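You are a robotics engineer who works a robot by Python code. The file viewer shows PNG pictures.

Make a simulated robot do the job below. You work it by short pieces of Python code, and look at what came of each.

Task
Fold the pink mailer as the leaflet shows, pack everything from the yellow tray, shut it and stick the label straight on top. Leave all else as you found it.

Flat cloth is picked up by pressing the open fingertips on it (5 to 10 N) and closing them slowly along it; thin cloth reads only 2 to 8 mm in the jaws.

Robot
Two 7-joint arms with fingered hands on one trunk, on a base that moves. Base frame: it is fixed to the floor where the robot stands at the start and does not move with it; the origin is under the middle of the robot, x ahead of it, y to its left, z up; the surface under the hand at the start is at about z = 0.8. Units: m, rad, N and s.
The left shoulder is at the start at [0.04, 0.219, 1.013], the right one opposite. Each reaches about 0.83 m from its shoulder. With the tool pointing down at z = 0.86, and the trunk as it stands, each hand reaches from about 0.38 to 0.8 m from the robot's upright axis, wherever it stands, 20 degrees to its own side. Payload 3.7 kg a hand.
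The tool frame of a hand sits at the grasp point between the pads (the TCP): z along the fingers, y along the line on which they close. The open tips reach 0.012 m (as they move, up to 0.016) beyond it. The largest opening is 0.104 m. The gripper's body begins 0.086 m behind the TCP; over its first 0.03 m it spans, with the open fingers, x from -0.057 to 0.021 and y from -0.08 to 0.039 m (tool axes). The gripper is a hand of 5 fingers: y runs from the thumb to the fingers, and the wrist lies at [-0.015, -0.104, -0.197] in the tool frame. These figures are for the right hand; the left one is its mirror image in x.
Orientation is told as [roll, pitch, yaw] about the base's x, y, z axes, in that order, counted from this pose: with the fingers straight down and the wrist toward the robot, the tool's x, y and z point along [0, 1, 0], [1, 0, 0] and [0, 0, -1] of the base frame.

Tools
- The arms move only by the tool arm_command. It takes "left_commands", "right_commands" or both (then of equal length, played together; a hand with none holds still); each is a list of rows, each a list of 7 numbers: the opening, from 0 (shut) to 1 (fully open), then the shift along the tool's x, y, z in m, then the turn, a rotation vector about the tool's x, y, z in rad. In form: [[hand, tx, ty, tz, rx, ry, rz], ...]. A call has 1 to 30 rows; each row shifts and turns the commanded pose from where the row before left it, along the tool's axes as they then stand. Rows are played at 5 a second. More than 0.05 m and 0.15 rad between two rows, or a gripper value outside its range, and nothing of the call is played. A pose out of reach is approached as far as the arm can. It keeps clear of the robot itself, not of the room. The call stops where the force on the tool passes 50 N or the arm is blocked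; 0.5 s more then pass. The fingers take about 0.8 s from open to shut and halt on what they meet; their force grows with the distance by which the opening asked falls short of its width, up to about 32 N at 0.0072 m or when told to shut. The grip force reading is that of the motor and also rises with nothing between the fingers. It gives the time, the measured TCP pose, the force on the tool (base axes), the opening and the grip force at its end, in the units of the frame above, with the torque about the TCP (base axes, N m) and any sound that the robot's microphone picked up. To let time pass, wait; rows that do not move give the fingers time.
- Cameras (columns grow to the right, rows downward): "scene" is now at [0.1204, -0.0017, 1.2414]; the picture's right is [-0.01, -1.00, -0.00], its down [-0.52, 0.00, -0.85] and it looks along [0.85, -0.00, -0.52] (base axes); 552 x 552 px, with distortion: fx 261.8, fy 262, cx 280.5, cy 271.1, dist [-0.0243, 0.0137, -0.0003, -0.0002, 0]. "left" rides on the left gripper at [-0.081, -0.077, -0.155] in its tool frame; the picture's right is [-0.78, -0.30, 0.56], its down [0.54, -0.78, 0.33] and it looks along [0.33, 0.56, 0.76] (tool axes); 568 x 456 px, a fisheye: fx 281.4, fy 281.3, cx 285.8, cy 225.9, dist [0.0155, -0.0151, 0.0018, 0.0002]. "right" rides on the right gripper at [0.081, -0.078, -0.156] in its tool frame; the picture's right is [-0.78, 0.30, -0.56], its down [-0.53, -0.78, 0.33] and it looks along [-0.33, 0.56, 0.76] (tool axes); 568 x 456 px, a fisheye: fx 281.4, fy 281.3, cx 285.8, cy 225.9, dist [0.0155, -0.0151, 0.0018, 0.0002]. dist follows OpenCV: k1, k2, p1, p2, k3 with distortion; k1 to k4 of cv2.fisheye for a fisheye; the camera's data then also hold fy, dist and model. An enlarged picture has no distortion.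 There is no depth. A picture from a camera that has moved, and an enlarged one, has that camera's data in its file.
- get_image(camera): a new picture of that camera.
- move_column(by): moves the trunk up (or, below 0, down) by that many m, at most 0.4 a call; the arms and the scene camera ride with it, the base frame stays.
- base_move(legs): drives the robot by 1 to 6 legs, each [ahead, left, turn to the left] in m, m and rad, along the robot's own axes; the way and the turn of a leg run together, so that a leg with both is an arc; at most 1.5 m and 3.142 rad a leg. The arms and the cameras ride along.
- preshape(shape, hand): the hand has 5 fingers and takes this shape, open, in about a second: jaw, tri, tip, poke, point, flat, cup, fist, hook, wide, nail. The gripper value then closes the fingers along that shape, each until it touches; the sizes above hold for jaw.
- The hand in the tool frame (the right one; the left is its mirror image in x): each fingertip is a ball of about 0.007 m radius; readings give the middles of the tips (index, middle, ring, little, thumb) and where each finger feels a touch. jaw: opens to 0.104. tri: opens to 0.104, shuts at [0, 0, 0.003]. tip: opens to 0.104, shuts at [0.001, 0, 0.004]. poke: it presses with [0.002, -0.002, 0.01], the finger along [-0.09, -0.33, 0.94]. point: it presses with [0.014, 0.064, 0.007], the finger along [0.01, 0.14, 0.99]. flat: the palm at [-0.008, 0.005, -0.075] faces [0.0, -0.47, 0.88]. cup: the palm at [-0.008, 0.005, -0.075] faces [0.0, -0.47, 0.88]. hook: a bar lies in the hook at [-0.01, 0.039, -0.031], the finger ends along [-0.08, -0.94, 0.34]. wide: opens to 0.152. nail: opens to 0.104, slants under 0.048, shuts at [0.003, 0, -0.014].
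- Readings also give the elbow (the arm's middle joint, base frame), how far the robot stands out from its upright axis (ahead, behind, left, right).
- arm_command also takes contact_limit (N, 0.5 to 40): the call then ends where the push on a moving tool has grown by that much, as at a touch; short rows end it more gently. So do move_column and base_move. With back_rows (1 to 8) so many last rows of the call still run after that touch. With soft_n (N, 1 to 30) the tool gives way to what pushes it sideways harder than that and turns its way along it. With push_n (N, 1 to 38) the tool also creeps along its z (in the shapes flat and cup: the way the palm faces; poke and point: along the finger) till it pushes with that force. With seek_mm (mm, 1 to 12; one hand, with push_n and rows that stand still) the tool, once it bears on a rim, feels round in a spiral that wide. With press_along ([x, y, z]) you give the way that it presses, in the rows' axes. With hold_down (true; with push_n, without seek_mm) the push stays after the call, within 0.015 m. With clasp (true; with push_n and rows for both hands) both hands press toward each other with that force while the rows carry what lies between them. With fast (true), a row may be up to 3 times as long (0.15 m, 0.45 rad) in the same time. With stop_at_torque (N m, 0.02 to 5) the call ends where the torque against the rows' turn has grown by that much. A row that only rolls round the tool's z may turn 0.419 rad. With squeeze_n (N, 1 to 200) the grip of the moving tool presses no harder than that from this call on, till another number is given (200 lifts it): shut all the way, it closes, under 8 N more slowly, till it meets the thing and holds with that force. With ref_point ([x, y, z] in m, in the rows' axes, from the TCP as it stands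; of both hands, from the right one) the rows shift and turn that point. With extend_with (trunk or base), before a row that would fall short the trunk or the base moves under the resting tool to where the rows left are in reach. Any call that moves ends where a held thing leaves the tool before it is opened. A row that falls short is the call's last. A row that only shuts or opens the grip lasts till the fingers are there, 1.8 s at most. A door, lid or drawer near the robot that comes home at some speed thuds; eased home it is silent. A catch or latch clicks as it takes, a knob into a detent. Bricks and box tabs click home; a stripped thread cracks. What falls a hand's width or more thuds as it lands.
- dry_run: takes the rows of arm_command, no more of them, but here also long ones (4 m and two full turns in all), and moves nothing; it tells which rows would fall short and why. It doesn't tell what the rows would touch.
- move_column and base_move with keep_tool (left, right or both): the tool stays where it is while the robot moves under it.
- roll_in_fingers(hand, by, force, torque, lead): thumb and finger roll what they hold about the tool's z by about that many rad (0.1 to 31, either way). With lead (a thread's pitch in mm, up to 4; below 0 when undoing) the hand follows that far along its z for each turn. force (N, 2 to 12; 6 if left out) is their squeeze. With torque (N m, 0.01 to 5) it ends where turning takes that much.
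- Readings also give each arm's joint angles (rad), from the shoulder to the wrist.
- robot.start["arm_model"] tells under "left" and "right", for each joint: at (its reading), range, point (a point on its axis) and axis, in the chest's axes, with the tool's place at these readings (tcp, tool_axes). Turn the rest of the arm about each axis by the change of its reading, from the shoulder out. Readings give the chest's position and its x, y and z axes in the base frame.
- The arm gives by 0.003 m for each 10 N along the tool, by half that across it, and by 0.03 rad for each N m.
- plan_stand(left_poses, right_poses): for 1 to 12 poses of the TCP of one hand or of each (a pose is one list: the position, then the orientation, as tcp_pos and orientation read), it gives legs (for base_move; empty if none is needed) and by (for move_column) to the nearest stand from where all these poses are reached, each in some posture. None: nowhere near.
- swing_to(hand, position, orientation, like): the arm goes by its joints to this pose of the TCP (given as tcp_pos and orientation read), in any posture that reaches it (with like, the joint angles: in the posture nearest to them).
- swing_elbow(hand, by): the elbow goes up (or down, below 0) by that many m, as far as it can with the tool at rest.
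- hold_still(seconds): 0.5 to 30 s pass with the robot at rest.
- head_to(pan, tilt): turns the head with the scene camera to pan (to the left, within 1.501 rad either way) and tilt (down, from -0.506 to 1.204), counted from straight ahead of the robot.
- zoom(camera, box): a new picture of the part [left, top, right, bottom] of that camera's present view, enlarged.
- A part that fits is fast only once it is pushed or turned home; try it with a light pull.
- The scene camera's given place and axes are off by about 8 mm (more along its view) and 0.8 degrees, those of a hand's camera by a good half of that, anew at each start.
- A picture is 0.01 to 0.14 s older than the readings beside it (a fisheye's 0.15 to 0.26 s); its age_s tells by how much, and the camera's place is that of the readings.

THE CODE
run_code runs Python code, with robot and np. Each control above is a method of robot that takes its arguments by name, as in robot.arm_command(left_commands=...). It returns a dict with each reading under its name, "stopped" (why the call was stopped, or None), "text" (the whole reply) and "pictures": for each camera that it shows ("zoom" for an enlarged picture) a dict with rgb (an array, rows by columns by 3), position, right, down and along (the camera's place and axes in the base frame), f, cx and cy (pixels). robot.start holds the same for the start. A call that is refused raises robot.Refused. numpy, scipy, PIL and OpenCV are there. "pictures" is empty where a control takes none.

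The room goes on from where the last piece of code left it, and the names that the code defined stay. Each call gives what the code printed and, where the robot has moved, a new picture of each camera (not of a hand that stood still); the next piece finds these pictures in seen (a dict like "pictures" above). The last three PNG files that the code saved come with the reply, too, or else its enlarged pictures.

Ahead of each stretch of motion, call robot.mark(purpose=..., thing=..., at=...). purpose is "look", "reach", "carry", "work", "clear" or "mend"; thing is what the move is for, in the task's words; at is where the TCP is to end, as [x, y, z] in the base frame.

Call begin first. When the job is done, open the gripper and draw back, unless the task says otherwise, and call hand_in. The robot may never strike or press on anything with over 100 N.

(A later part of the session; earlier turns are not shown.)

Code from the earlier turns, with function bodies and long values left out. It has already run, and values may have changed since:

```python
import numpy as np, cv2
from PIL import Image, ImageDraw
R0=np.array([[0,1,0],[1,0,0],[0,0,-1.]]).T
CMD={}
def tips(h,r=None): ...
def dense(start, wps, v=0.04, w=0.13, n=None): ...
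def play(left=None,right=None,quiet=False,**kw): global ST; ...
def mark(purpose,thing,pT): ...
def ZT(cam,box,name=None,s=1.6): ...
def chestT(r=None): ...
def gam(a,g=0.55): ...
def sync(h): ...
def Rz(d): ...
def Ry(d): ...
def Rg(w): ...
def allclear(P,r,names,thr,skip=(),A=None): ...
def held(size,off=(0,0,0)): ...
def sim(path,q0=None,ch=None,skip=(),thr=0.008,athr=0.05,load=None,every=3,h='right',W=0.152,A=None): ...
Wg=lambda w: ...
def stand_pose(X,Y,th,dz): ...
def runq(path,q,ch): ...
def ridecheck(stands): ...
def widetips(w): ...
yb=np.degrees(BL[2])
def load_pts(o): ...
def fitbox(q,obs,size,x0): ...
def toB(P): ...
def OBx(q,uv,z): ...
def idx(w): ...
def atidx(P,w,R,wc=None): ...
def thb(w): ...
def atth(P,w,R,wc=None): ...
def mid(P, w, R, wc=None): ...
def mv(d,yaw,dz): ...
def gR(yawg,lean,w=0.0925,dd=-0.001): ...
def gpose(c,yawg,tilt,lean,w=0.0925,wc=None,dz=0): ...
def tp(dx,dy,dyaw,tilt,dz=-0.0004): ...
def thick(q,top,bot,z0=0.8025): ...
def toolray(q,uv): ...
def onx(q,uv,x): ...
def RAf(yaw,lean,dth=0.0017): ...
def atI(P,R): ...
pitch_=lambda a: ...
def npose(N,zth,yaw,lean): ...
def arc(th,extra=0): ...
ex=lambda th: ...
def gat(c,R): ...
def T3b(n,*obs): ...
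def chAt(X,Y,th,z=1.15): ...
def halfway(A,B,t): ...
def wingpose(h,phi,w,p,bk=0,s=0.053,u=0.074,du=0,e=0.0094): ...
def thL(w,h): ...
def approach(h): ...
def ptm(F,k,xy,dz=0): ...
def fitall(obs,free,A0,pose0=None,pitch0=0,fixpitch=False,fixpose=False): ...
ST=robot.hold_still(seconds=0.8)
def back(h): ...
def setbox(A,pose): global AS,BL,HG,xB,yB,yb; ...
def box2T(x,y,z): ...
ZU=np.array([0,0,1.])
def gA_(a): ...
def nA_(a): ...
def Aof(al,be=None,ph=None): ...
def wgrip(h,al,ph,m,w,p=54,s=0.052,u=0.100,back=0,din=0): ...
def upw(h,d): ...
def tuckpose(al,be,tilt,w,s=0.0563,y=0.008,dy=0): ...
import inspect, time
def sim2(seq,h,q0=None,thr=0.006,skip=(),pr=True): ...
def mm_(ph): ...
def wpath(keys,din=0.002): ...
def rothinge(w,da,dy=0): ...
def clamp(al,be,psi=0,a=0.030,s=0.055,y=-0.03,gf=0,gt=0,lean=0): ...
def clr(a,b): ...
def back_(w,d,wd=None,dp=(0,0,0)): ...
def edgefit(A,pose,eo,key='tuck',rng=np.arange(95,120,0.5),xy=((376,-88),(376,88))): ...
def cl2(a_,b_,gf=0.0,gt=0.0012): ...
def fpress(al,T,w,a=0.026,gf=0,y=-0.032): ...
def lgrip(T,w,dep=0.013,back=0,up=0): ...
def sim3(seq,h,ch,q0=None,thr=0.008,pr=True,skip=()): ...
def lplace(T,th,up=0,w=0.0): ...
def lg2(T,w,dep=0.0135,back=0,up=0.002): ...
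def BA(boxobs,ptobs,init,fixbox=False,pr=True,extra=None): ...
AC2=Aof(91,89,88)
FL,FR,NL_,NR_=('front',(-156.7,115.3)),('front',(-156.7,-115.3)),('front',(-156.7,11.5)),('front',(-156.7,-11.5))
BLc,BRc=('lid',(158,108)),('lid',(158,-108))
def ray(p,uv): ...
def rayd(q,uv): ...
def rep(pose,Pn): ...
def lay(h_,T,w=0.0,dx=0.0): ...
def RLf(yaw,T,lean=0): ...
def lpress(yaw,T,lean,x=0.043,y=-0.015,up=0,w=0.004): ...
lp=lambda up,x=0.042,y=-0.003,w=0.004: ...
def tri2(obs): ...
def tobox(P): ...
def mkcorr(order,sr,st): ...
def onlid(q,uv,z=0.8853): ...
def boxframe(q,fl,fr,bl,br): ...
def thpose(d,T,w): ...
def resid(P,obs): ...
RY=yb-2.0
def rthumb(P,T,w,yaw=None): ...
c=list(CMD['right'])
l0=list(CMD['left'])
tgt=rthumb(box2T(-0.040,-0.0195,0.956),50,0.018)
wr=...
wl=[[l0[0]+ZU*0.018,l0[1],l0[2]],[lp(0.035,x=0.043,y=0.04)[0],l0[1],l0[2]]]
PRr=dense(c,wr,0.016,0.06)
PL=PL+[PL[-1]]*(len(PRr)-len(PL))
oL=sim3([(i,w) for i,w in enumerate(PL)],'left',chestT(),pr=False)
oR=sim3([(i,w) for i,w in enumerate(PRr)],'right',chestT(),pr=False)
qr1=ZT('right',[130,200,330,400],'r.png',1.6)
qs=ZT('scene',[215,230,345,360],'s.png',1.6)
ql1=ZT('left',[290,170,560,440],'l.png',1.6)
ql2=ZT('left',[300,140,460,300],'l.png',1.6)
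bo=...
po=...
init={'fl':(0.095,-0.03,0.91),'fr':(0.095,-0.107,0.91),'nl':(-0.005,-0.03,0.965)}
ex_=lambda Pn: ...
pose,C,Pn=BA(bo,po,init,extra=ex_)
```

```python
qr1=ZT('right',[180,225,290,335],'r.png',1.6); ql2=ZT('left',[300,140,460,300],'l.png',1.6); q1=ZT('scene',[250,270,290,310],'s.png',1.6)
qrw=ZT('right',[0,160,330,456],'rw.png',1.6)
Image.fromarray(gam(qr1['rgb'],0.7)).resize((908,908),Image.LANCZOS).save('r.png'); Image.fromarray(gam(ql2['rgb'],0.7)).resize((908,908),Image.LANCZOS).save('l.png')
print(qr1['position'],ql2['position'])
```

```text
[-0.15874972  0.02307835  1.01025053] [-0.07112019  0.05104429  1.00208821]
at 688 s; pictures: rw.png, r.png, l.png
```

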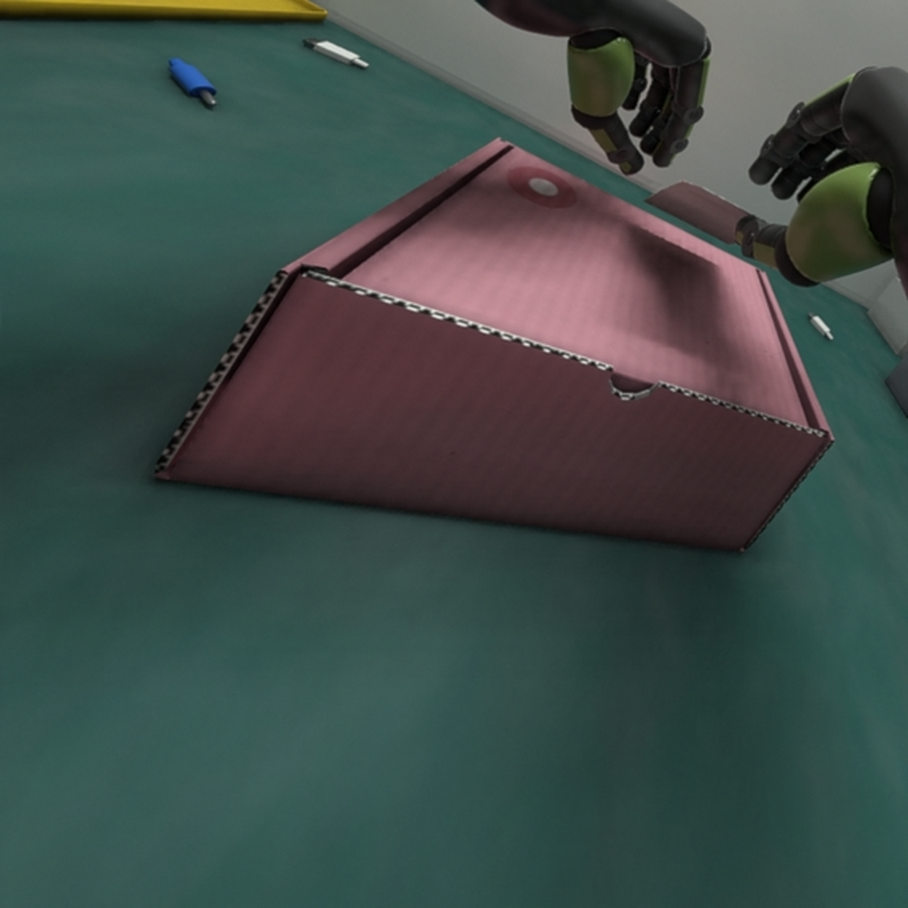

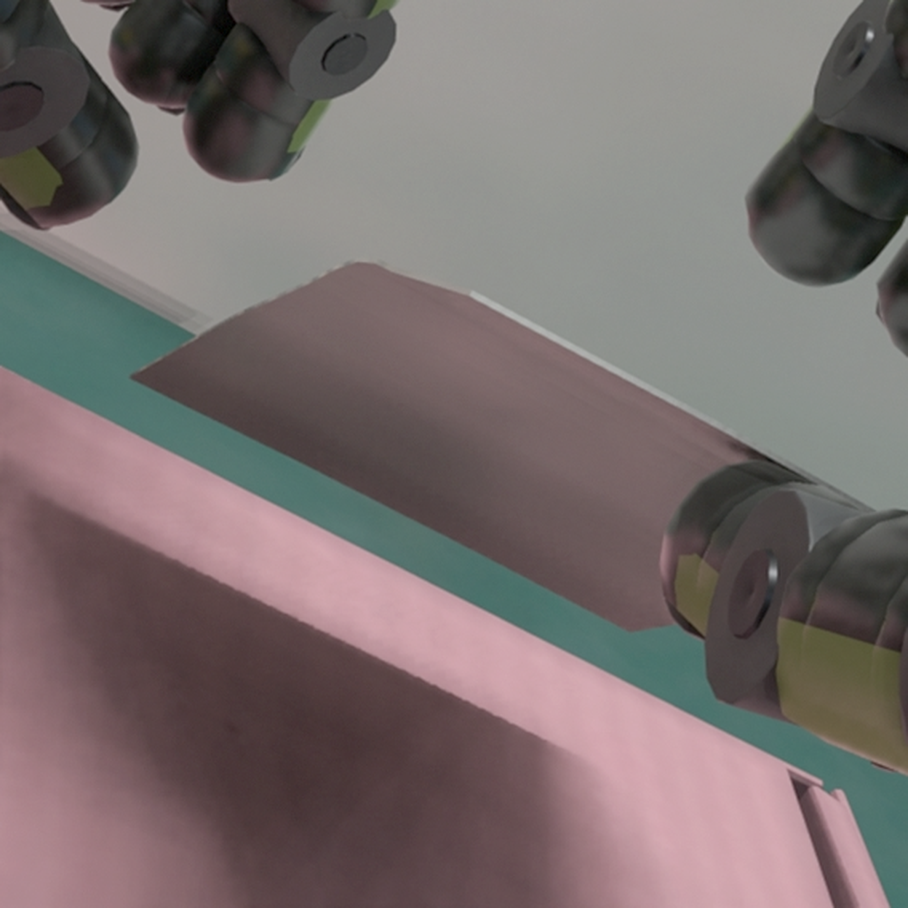

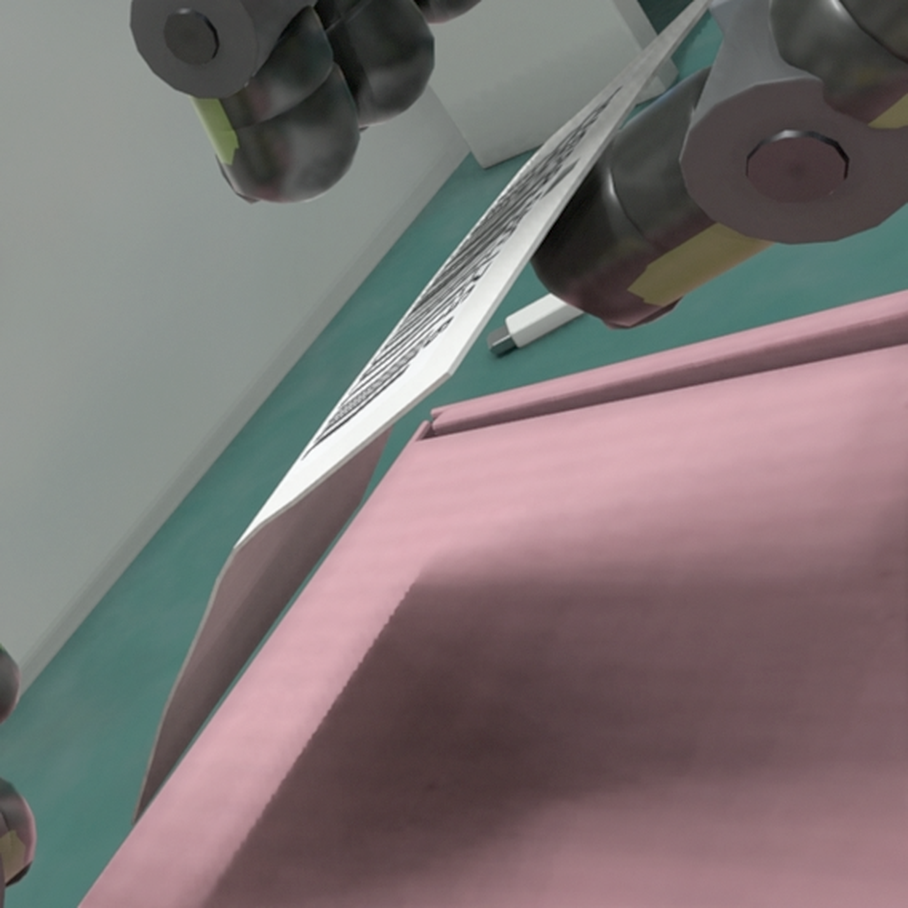

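```python
bo=[('scene',qs,(717,610),*FR),('scene',qs,(186,358),*BLc),('scene',qs,(667,367),*BRc),
('right',qrw,(611,366),*NL_),('right',qrw,(660,382),*NR_),('right',qr1,(788,770),*BRc),('right',qrw,(514,148),*BLc),('right',qrw,(302,272),*FL),('right',qrw,(825,433),*FR),
('left',ql1,(400,833),*FL),('left',ql1,(523,30),*FR),('left',ql1,(486,262),*NL_),('left',ql1,(496,203),*NR_),('left',ql1,(63,372),*BLc),('left',ql2,(418,440),*BRc)]
po=[('right',qr1,(130,377),'fl'),('left',ql2,(133,826),'fl'),('right',qr1,(630,632),'fr'),('left',ql2,(364,499),'fr'),('right',qr1,(471,292),'nl'),('scene',qs,(359,407),'nl'),('left',ql2,(451,373),'nl')]
pose,C,Pn=BA(bo,po,init,extra=ex_); rep(pose,Pn)
ex2=lambda Pn:ex_(Pn)+[(np.linalg.norm(Pn['fl']-Pn['nl'])-0.1132)*1000/0.4]
pose,C,Pn=BA(bo,po,init,extra=ex2); rep(pose,Pn)
```

```text
pose [ 42.5 -49.   -0.9] res [0.9 0.8 0.7 0.6 0.1 0.8 0.5 0.4 0.4 0.1 0.9 0.4 0.2 1.3 0.9 0.2 0.2 0.3
 0.3 0.4 1.2 0.8]
fl [ 91.3 -32.2 903.4] box [ 48.5  17.6 903.4]
fr [  89.5 -108.4  903.8] box [ 48.  -58.6 903.8]
nl [ -6.  -29.7 962.8] box [-48.8  18.6 962.8]
edge yaw -0.4263436373647308 roll -0.2817170306033617 side yaw -0.5929166917726986 pitch -31.37805457940366 0.11403115061096766
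pose [ 42.5 -49.   -0.9] res [0.9 0.8 0.7 0.6 0.1 0.8 0.5 0.4 0.4 0.1 0.9 0.4 0.2 1.3 1.  0.3 0.2 0.3
 0.2 0.5 1.2 0.8]
fl [ 90.7 -32.  903.7] box [ 47.9  17.8 903.7]
fr [  89.1 -108.1  904. ] box [ 47.6 -58.4 904. ]
nl [ -5.9 -29.8 962.7] box [-48.7  18.5 962.7]
edge yaw -0.2810395421631511 roll -0.20882032848253204 side yaw -0.41320782074300233 pitch -31.40804182893067 0.11321462107383139
at 688 s; pictures: none, as the robot has not moved
```

```python
setbox(AC2,pose); c=list(CMD['right']); thc=c[0]+c[1]@thL(0.018,'right'); thm=tips('right')[4]; print(thc,thm,tobox(thm))
RY=np.degrees(np.arctan2(-c[1][0,0],c[1][1,0]))+0.35; print(RY)
offs=thc-thm; yth=tobox(thm)[1]/1000+0.0009
def lay2(x,z,T=50,w=0.018): return rthumb(box2T(x,yth,z)+offs,T,w)
kk=[(-0.036,0.947),(-0.0313,0.9365),(-0.035,0.930),(-0.0385,0.9235),(-0.0415,0.917),(-0.0437,0.9105),(-0.0453,0.904),(-0.0463,0.8995)]
PRr=[lay2(*k) for k in kk]
oR=sim3([(k,w) for k,w in zip(kk,PRr)][-3:],'right',chestT(),thr=0.012)
for x_,y_ in [(0.043,-0.008),(0.025,-0.006),(0.012,-0.004),(0.005,0.0)]:
    o=sim3([((x_,y_),lp(0,x=x_,y=y_))],'left',chestT(),thr=0.003); print(clr(o[0],oR[-1]))
PL=dense(CMD['left'],[[lp(0.032,x=0.043,y=0.02)[0],CMD['left'][1],CMD['left'][2]],[lp(0.012,x=0.043,y=-0.006)[0],CMD['left'][1],CMD['left'][2]]],0.01,0.1,n=8)
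oL=sim3([(i,w) for i,w in enumerate(PL)],'left',chestT(),pr=False); oR=sim3([(i,w) for i,w in enumerate(PRr)],'right',chestT(),pr=False); print([clr(a,b) for a,b in zip(oL,oR)])
print([np.round(tobox(w[0]+w[1]@thL(0.004,'left'))) for w in PL])
```

```text
[ 6.96033993e-04 -6.73438972e-02  9.56000000e-01] [ 6.09318948e-04 -6.57703899e-02  9.55512506e-01] [-41.6 -17.4 955.5]
-2.868030734516383
(-0.0437, 0.9105) [  8 -67 926] [ 1.15  0.26 -1.6   1.59 -0.38 -1.42  1.69] e0 wr [-211  -71  973] el [-286 -351 1018]  
(-0.0453, 0.904) [  6 -67 920] [ 1.14  0.26 -1.61  1.58 -0.39 -1.42  1.7 ] e0 wr [-212  -71  966] el [-287 -351 1015]  
(-0.0463, 0.8995) [  5 -67 915] [ 1.13  0.26 -1.61  1.58 -0.4  -1.42  1.71] e0 wr [-213  -71  962] el [-288 -350 1013] {'front': 'thumb3 9', 'lid': 'thumb3 9', 'tuck': 'thumb3 11'} 
(0.043, -0.008) [ 89 -63 902] [ 1.48  0.28 -2.06  0.86  0.81  0.39  0.93] e0 wr [-32 105 986] el [-272  222 1107] {'lid': 'thumb3 1'} 
(31, np.str_('palm'), np.str_('index1'))
(0.025, -0.006) [ 72 -60 902] [ 1.47  0.36 -1.98  1.01  0.81  0.32  0.83] e0 wr [-50 108 986] el [-280  246 1105] {'lid': 'thumb3 1'} 
(19, np.str_('palm'), np.str_('index1'))
(0.012, -0.004) [ 59 -58 902] [ 1.45  0.42 -1.92  1.1   0.8   0.26  0.78] e0 wr [-63 110 986] el [-286  262 1101] {'lid': 'thumb3 1'} 
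(11, np.str_('index1'), np.str_('index1'))
(0.005, 0.0) [ 52 -54 902] [ 1.43  0.45 -1.89  1.15  0.8   0.24  0.76] e0 wr [-70 114 986] el [-291  272 1098] {'lid': 'thumb3 2'} 
(8, np.str_('index1'), np.str_('index1'))
[(39, np.str_('cam'), np.str_('cam')), (33, np.str_('cam'), np.str_('cam')), (37, np.str_('cam'), np.str_('cam')), (40, np.str_('cam'), np.str_('cam')), (41, np.str_('palm'), np.str_('index1')), (40, np.str_('palm'), np.str_('index1')), (39, np.str_('palm'), np.str_('index1')), (36, np.str_('palm'), np.str_('index1'))]
[array([ 42.,  33., 928.]), array([ 43.,  26., 927.]), array([ 43.,  20., 925.]), array([ 43.,  14., 923.]), array([ 43.,   9., 920.]), array([ 43.,   4., 916.]), array([ 43.,  -1., 911.]), array([ 43.,  -6., 905.])]
at 688 s; pictures: none, as the robot has not moved
```

```python
mark('mend','label',PRr[-1][0])
play(PL,PRr); print(tobox(tips('right')[4]),tobox(tips('left')[4]))
robot.hold_still(seconds=0.5) if False else None
time.sleep(0.4)
qs=ZT('scene',[215,230,345,360],'s.png',1.6); q1=ZT('scene',[245,275,305,335],'s1.png',1.6); ql2=ZT('left',[250,170,500,420],'l.png',1.6)
```

```text
t 690.4 stopped None
left pos [ 90.1 -60.4 913.7] ypr [-49.8 -40.   -0.2] F [-0.1  0.4 -0.1] Tq [0.   0.   0.02] w 0.0041 ff 0.0 elb [-276.  228. 1116.] q [1.504, 0.3, -2.054, 0.899, 0.794, 0.379, 0.948]
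right pos [  4.4 -68.2 914.1] ypr [ -3.2 -50.    0.1] F [-0.1 -0.3  0.6] Tq [ 0.   -0.01  0.  ] w 0.019 ff 0.1 elb [-291. -353. 1012.] q [1.122, 0.262, -1.602, 1.578, -0.408, -1.421, 1.705]
  | right_touch: [-, -, -, -, [0.001, -0.0104, 0.0004]]
  | left joints allow a turn about the tool's z of: [0.349, -0.349]
  | right joints allow a turn about the tool's z of: [2.094, -1.92]
[-46.9 -19.4 898.9] [ 44.7  -6.3 903.9]
at 690 s; pictures: scene, right, left, s.png, s1.png, l.png
```

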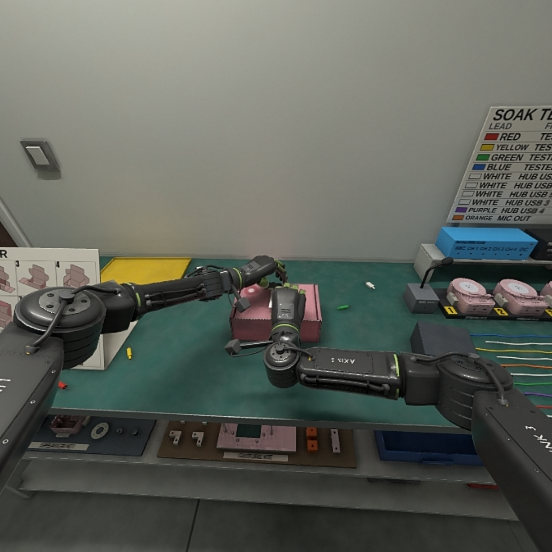

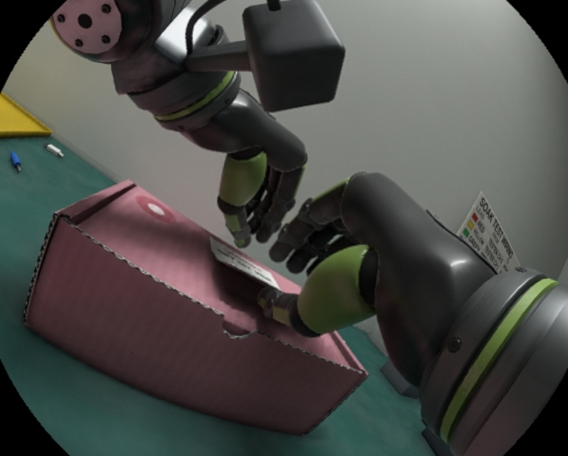

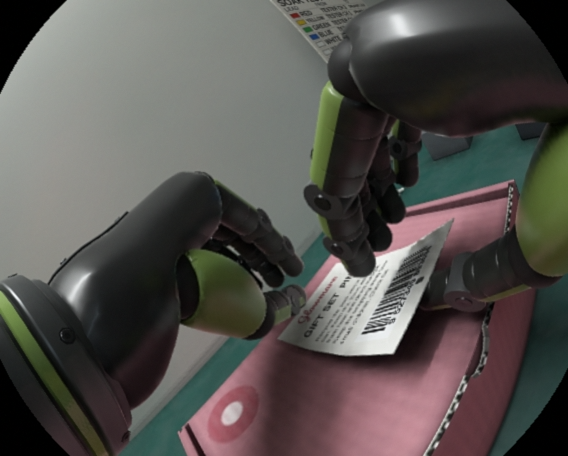

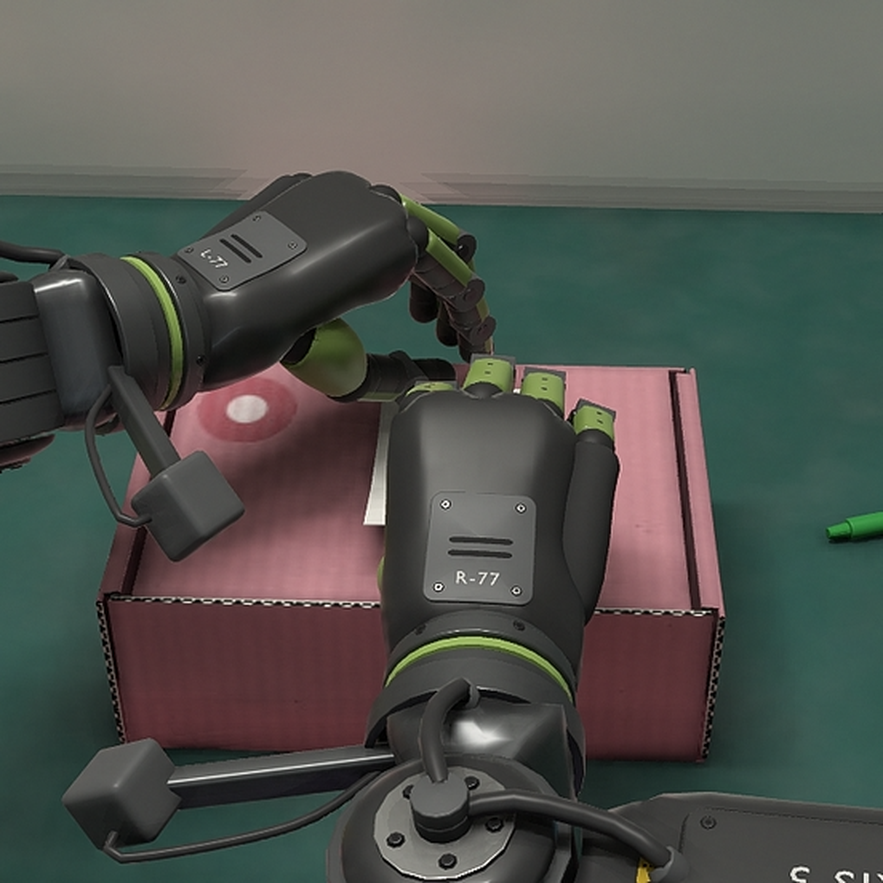

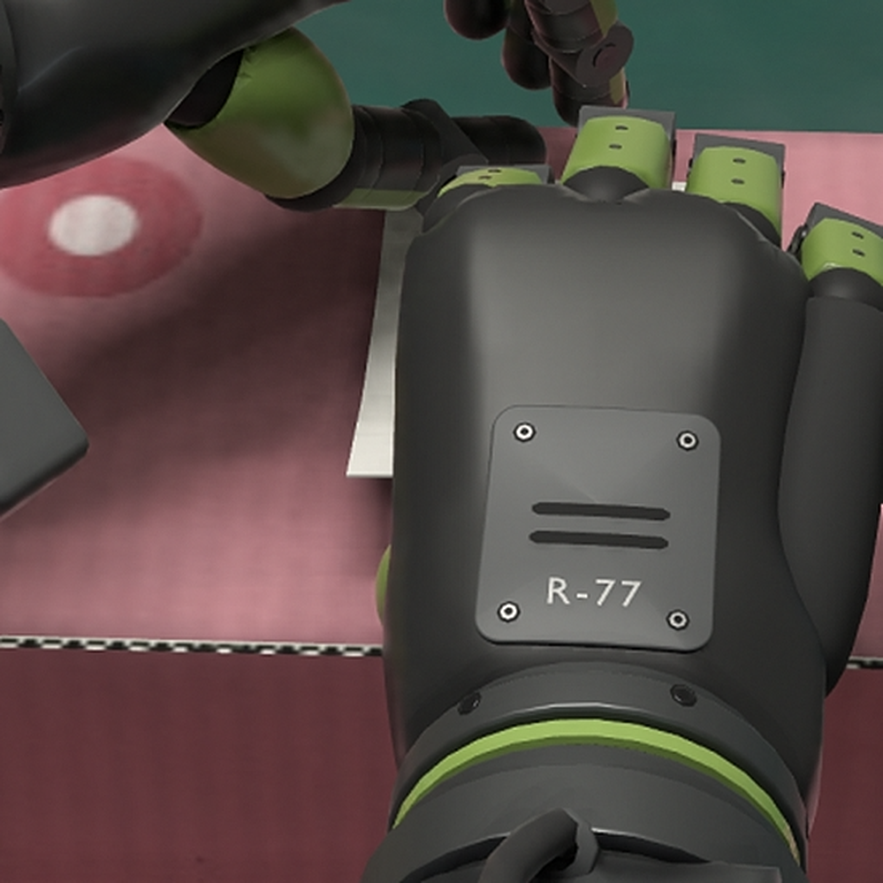

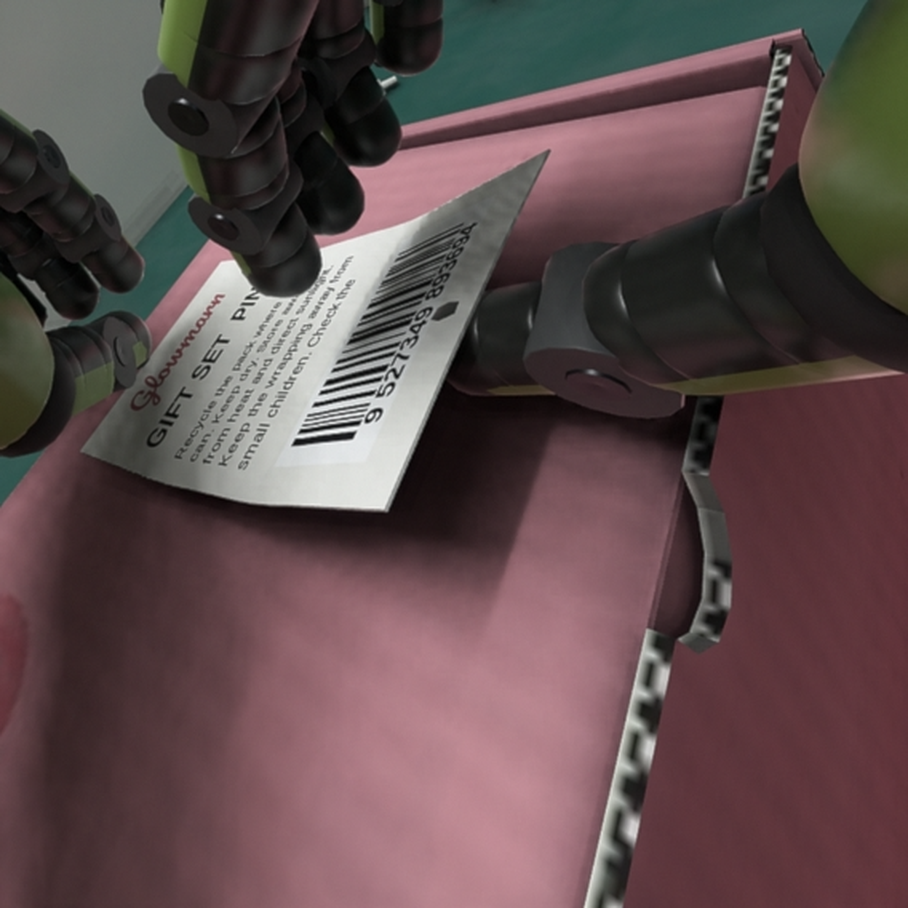

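```python
qrw=ZT('right',[0,160,330,456],'rw.png',1.6)
bo=[('scene',qs,(717,611),*FR),('scene',qs,(108,595),*FL),('scene',qs,(667,368),*BRc),('scene',qs,(124,742),'front',(-74.2,115.3)),('scene',qs,(700,759),'front',(-74.2,-115.3)),
('left',ql2,(657,631),*NL_),('left',ql2,(695,473),*NR_),('left',ql2,(785,48),*FR)]
po=[('left',ql2,(80,452),'fl'),('left',ql2,(219,263),'fr'),('left',ql2,(388,512),'nl'),('scene',q1,(346,475),'nl'),('left',ql2,(548,150),'nr'),('scene',q1,(384,215),'e1'),('scene',q1,(680,183),'e2')]
init2={'fl':(0.1,-0.03,0.886),'fr':(0.1,-0.107,0.886),'nl':(-0.01,-0.03,0.905),'nr':(-0.01,-0.107,0.905),'e1':(0.085,-0.03,0.886),'e2':(0.1,-0.09,0.886)}
def ex3(Pn):
    e=Pn['fl']-Pn['fr']; l=Pn['fl']-Pn['nl']; eu=e/np.linalg.norm(e); f=np.cross(eu,ZU)
    return [(np.linalg.norm(e)-0.0762)*1000/0.2,e@l/0.0762*1000/0.3,(np.linalg.norm(l)-0.1136)*1000/0.4,*((Pn['nl']-Pn['nr']-e)*1000/0.7),*[(Pn[k][2]-0.8856)*1000/0.4 for k in ('fl','fr','e1','e2')],(Pn['e1']-Pn['fl'])@eu*1000/0.2,(Pn['e2']-Pn['fl'])@f*1000/0.2]
pose,C,Pn=BA(bo,po,init2,extra=ex3); rep(pose,Pn)
```

```text
pose [ 42.8 -51.2  -0.7] res [1.  0.1 0.7 2.2 1.4 0.6 0.5 0.7 0.6 0.7 0.4 0.4 0.6 0.3 1.2]
fl [101.4 -33.4 885.5] box [ 58.4  18.6 885.5]
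fr [ 100.7 -109.5  885.6] box [ 58.7 -57.5 885.6]
nl [-10.  -32.3 906.9] box [-53.   18.3 906.9]
nr [ -10.2 -108.2  907. ] box [-52.2 -57.6 907. ]
e1 [ 87.  -33.3 885.6] box [ 44.   18.5 885.6]
e2 [100.8 -92.7 885.3] box [ 58.5 -40.7 885.3]
edge yaw 0.20068112783515912 roll -0.08314740969404662 side yaw 0.16096138062654264 pitch -10.875288286188335 0.11343697772983881
at 690 s; pictures: rw.png
```

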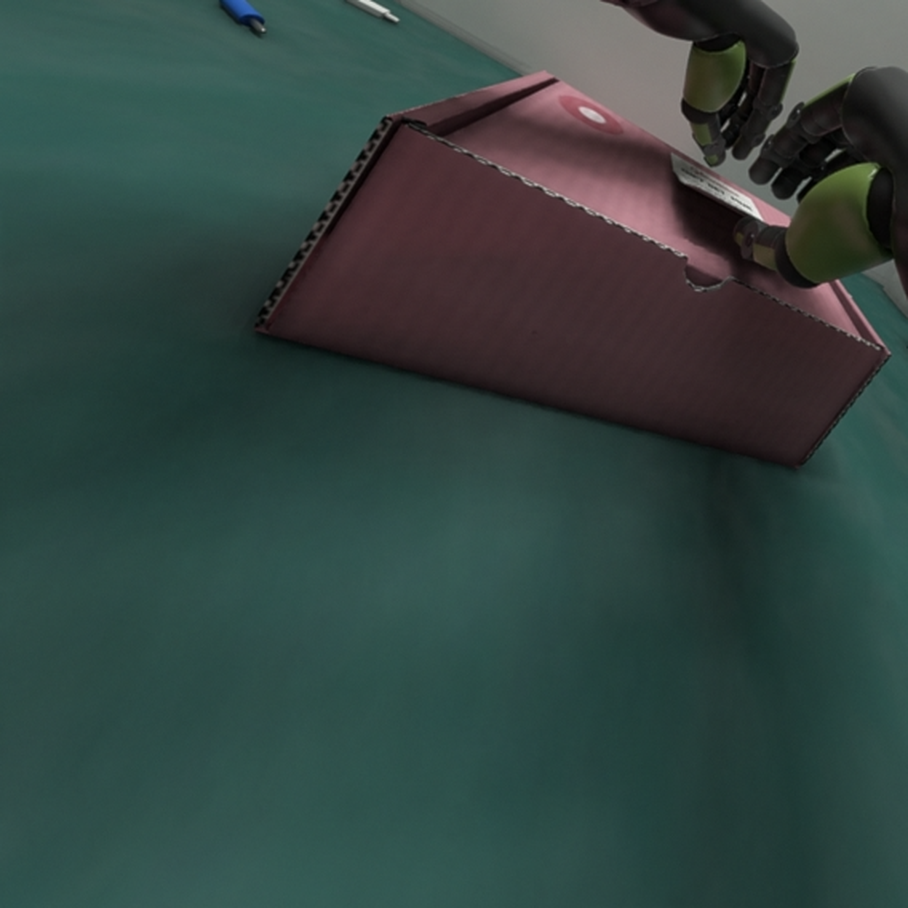

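```python
l0=list(CMD['left']); thl=tips('left')[4]; print(tobox(thl))
RH=sim3([(0,CMD['right'])],'right',chestT(),pr=False)[0]
def lat(x,y,z): return [l0[0]+box2T(x,y,z)-thl,l0[1],l0[2]]
for x_ in (0.047,0.035,0.027,0.02):
    o=sim3([(x_,lat(x_,-0.018,0.891))],'left',chestT(),pr=False); print(x_,clr(o[0],RH),o[0][3].round(2))
PL=[lat(0.0455,-0.012,0.901),lat(0.046,-0.0165,0.898),lat(0.046,-0.018,0.8955),lat(0.046,-0.018,0.8935),lat(0.046,-0.018,0.892),lat(0.046,-0.018,0.8905),lat(0.046,-0.018,0.889)]
mark('work','label',PL[-1][0])
play(PL,None,contact_limit=3); print(tobox(tips('left')[4]))
ql2=ZT('left',[250,170,500,420],'l.png',1.6); qs=ZT('scene',[215,230,345,360],'s.png',1.6)
```

```text
[ 44.7  -6.3 903.9]
0.047 (25, np.str_('cam'), np.str_('palm')) [ 1.47  0.26 -2.05  0.84  0.79  0.39  0.94]
0.035 (17, np.str_('palm'), np.str_('index1')) [ 1.46  0.31 -1.99  0.94  0.8   0.33  0.87]
0.027 (12, np.str_('palm'), np.str_('index1')) [ 1.45  0.34 -1.95  1.    0.8   0.29  0.83]
0.02 (7, np.str_('palm'), np.str_('index1')) [ 1.44  0.37 -1.92  1.05  0.8   0.26  0.79]
t 692.6 stopped stopped in row 7 (left hand): the force on the tool changed by as much as was asked; the commanded pose now lies on the row's line, as far along as the tool got
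left pos [ 91.1 -72.4 902.2] ypr [-49.9 -40.1  -0.3] F [-0.4  0.3  2.3] Tq [-0.02 -0.01 -0.02] w 0.0023 ff 0.0 elb [-274.  218. 1106.] q [1.471, 0.265, -2.039, 0.857, 0.791, 0.379, 0.935]
  | left_touch: [-, -, -, -, [-0.0027, -0.012, 0.0114]]
  | right_touch: [-, -, -, -, [0.0006, -0.0112, 0.0011]]
  | left joints allow a turn about the tool's z of: [0.349, -0.349]
  | stopped in row 7 (left hand): the force on the tool changed by as much as was asked; the commanded pose now lies on the row's line, as far along as the tool got
[ 45.4 -19.1 894.4]
at 693 s; pictures: scene, left, l.png, s.png
```

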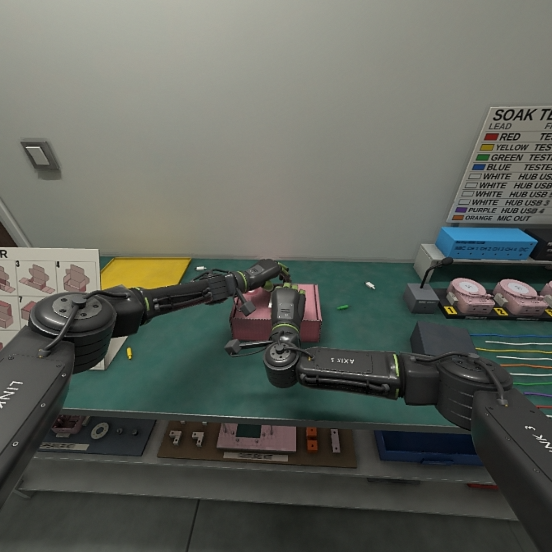

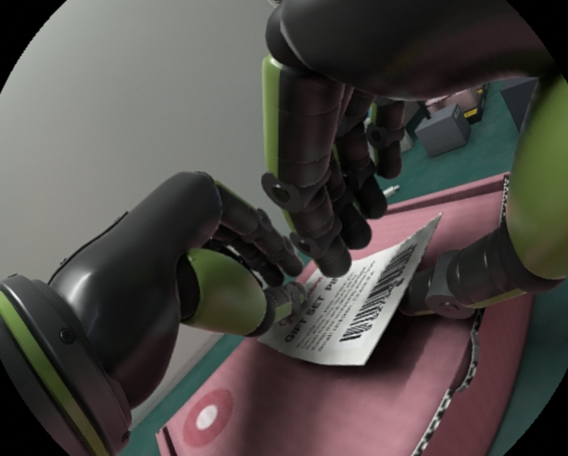

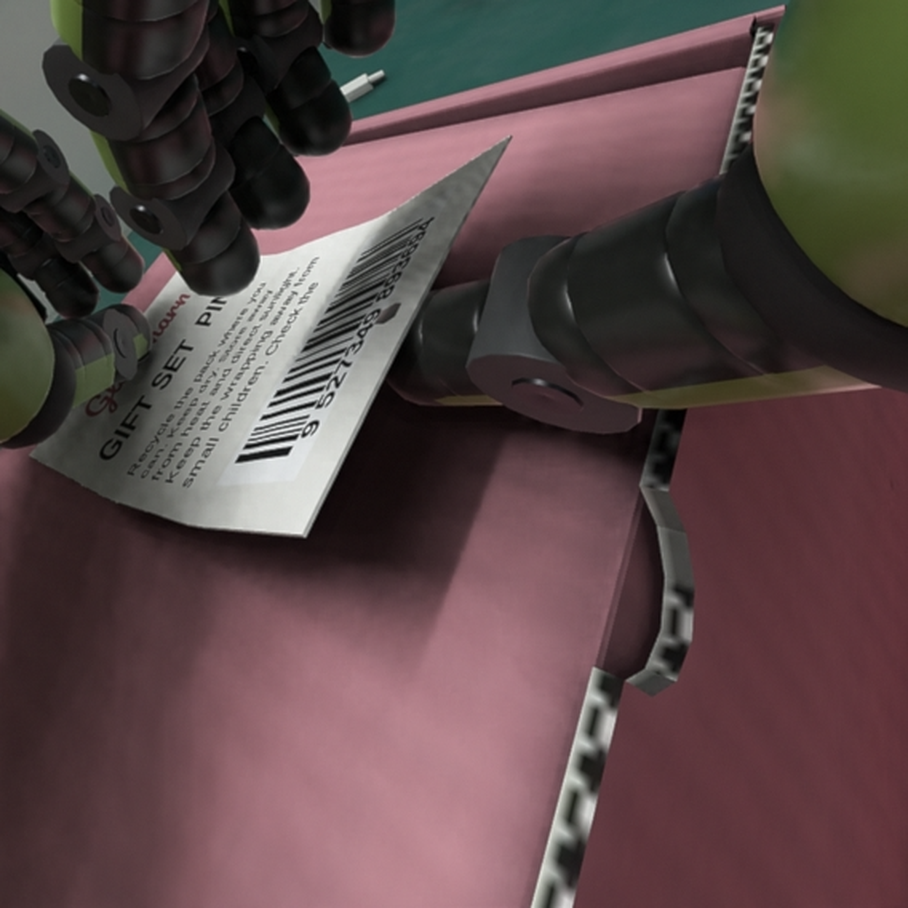

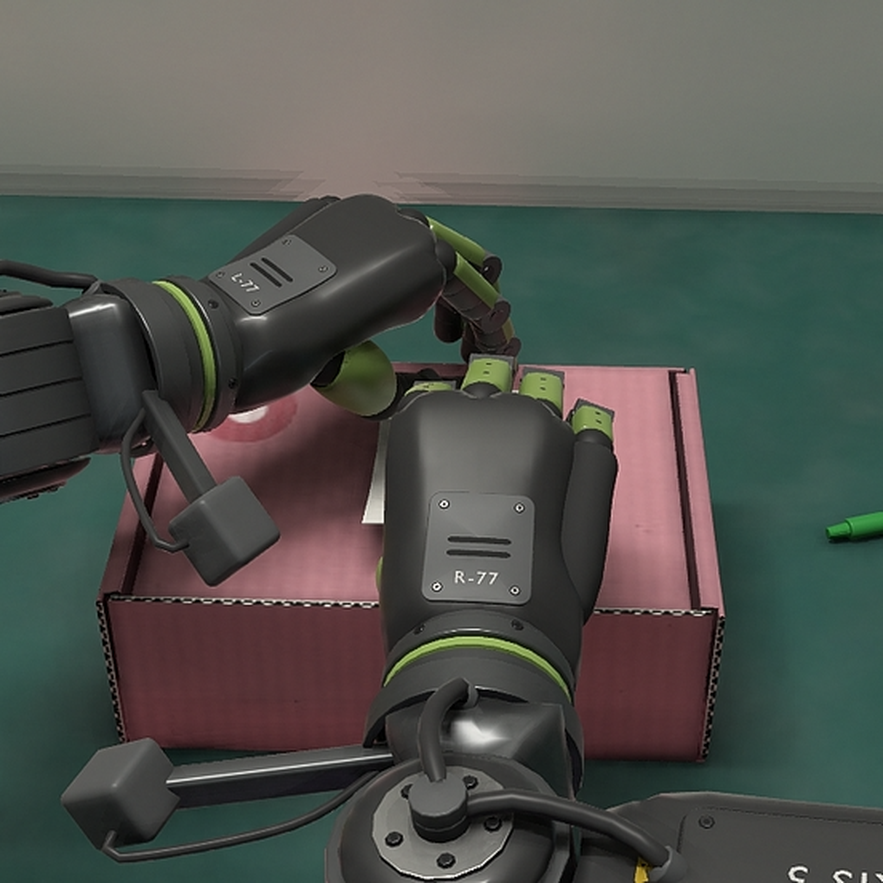

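```python
l0=list(CMD['left']); dn=l0[1].T@np.array([0,0,-1.0]); print(dn)
mark('work','label',l0[0])
play([l0]*5,None,push_n=15,press_along=[float(v) for v in dn],hold_down=True); sync('left'); print(tobox(tips('left')[4]),tobox(tips('right')[4]))
print([l for l in ST['text'].split('\n') if l.startswith('right_force') or l.startswith('left_fingertips')])
ql2=ZT('left',[250,170,500,420],'l.png',1.6); qs=ZT('scene',[215,230,345,360],'s.png',1.6)
```

```text
[ 0.00107049 -0.64342606  0.76550752]
t 694.2 stopped None
left pos [ 89.6 -70.3 898. ] ypr [-49.6 -40.6  -0.3] F [-1.7  3.3 13.6] Tq [ 0.02  0.05 -0.03] w 0.0025 ff 0.1 elb [-277.  210. 1098.] q [1.452, 0.257, -2.035, 0.824, 0.787, 0.4, 0.935]
  | left_mean force: [-0.98, 3.02, 9.23]
  | left_still pressing with: 15
  | left_touch: [-, -, -, -, [-0.0037, -0.0073, 0.0107]]
  | right_mean force: [0.38, -0.51, -0.33]
  | left joints allow a turn about the tool's z of: [0.349, -0.349]
[ 46.9 -18.8 893.3] [-47.7 -18.2 897.2]
['left_fingertips: [[-0.0064, 0.0092, 0.0041], [0.0114, 0.0085, 0.0034], [0.0272, 0.0098, -0.0008], [0.0427, 0.0126, -0.012], [0.0007, -0.0044, 0.0024]]', 'right_force: [0.3, 0.2, 0.3]']
at 694 s; pictures: scene, left, l.png, s.png
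```

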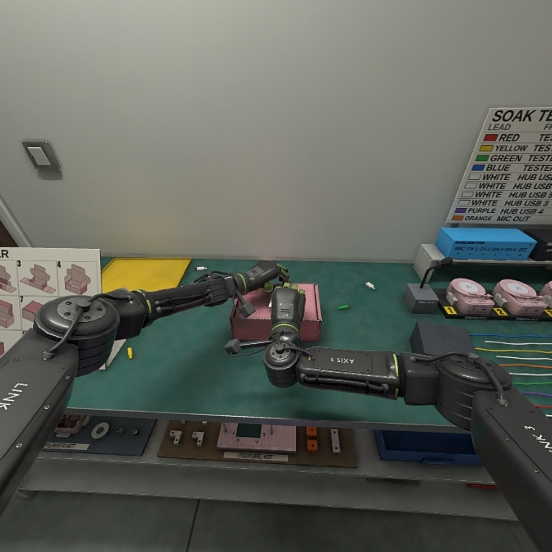

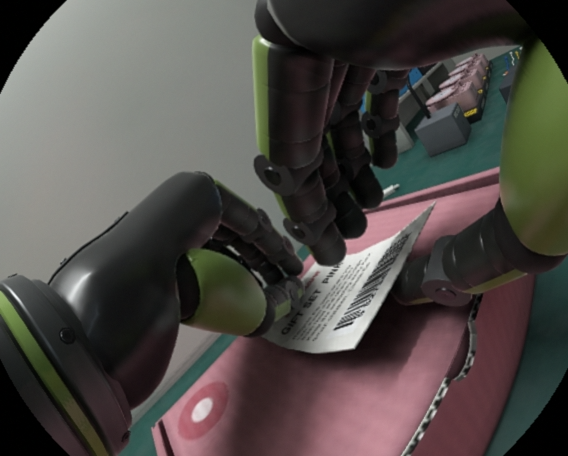

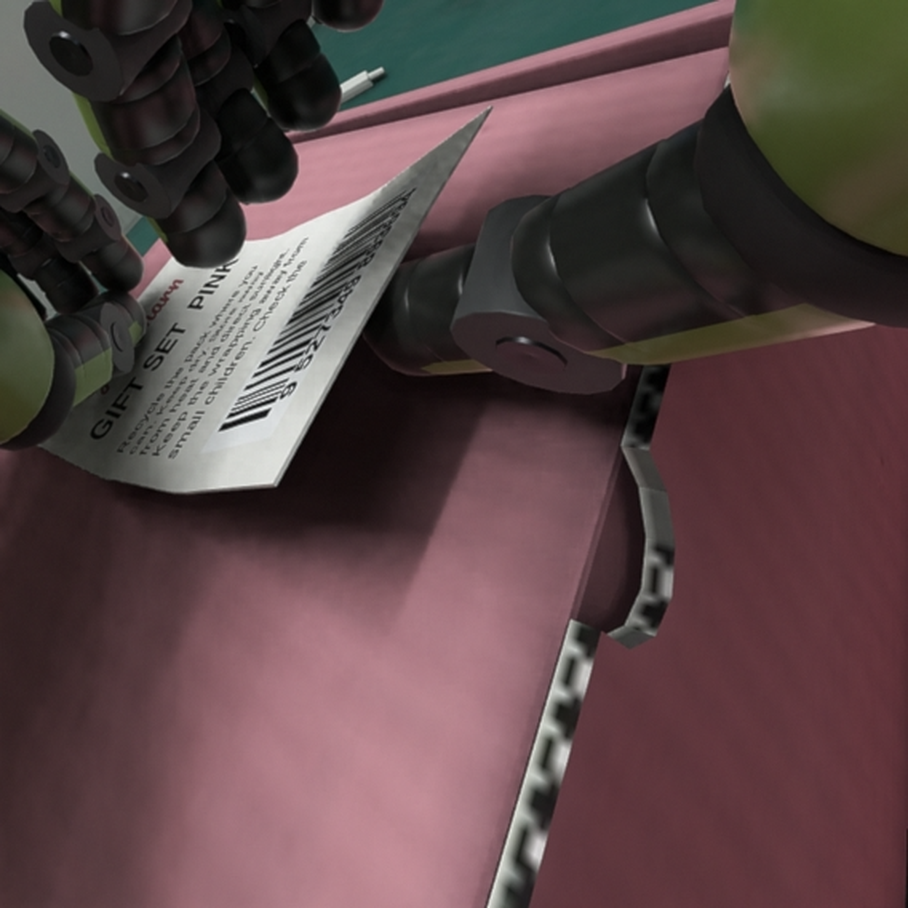

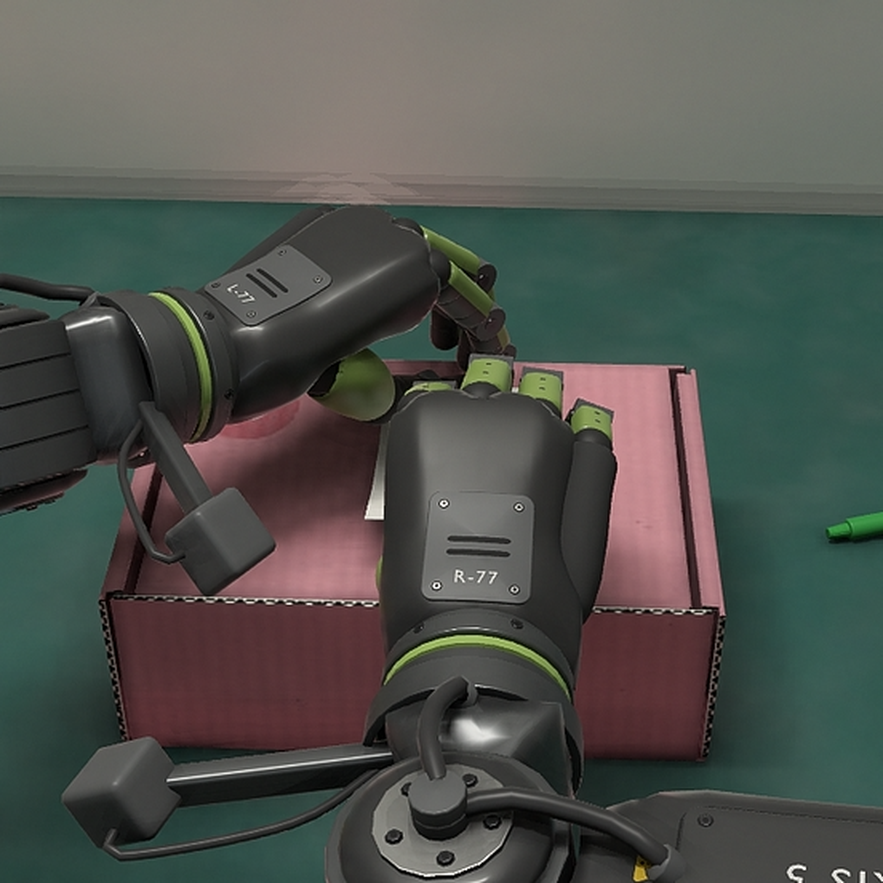

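```python
c=list(CMD['right']); thc=c[0]+c[1]@thL(0.018,'right')
P=[rthumb(thc-xB*d+ZU*dz,T,0.018) for d,dz,T in [(0.002,0,49),(0.004,0,48),(0.0065,0,47),(0.009,0,46),(0.012,0,45),(0.015,0.0005,44),(0.019,0.001,43)]]
mark('clear','label',P[-1][0])
play(None,P,contact_limit=8); print(tobox(tips('right')[4]))
print([l for l in ST['text'].split('\n') if l.startswith('left_force')])
ql2=ZT('left',[250,170,500,420],'l.png',1.6); qs=ZT('scene',[215,230,345,360],'s.png',1.6)
```

```text
t 696.2 stopped None
right pos [-12.9 -66.3 912.5] ypr [ -2.9 -43.3   0. ] F [-0.1  0.4 -0.4] Tq [ 0.03  0.01 -0.01] w 0.0194 ff 0.0 elb [-292. -356. 1014.] q [1.127, 0.278, -1.55, 1.656, -0.271, -1.45, 1.614]
  | left_still pressing with: 15
  | left_touch: [-, -, -, -, [-0.0032, -0.011, 0.0115]]
  | right joints allow a turn about the tool's z of: [1.92, -1.745]
[-66.6 -17.5 898.2]
['left_force: [2.3, -1.1, 17.5]']
at 697 s; pictures: scene, right, left, l.png, s.png
```

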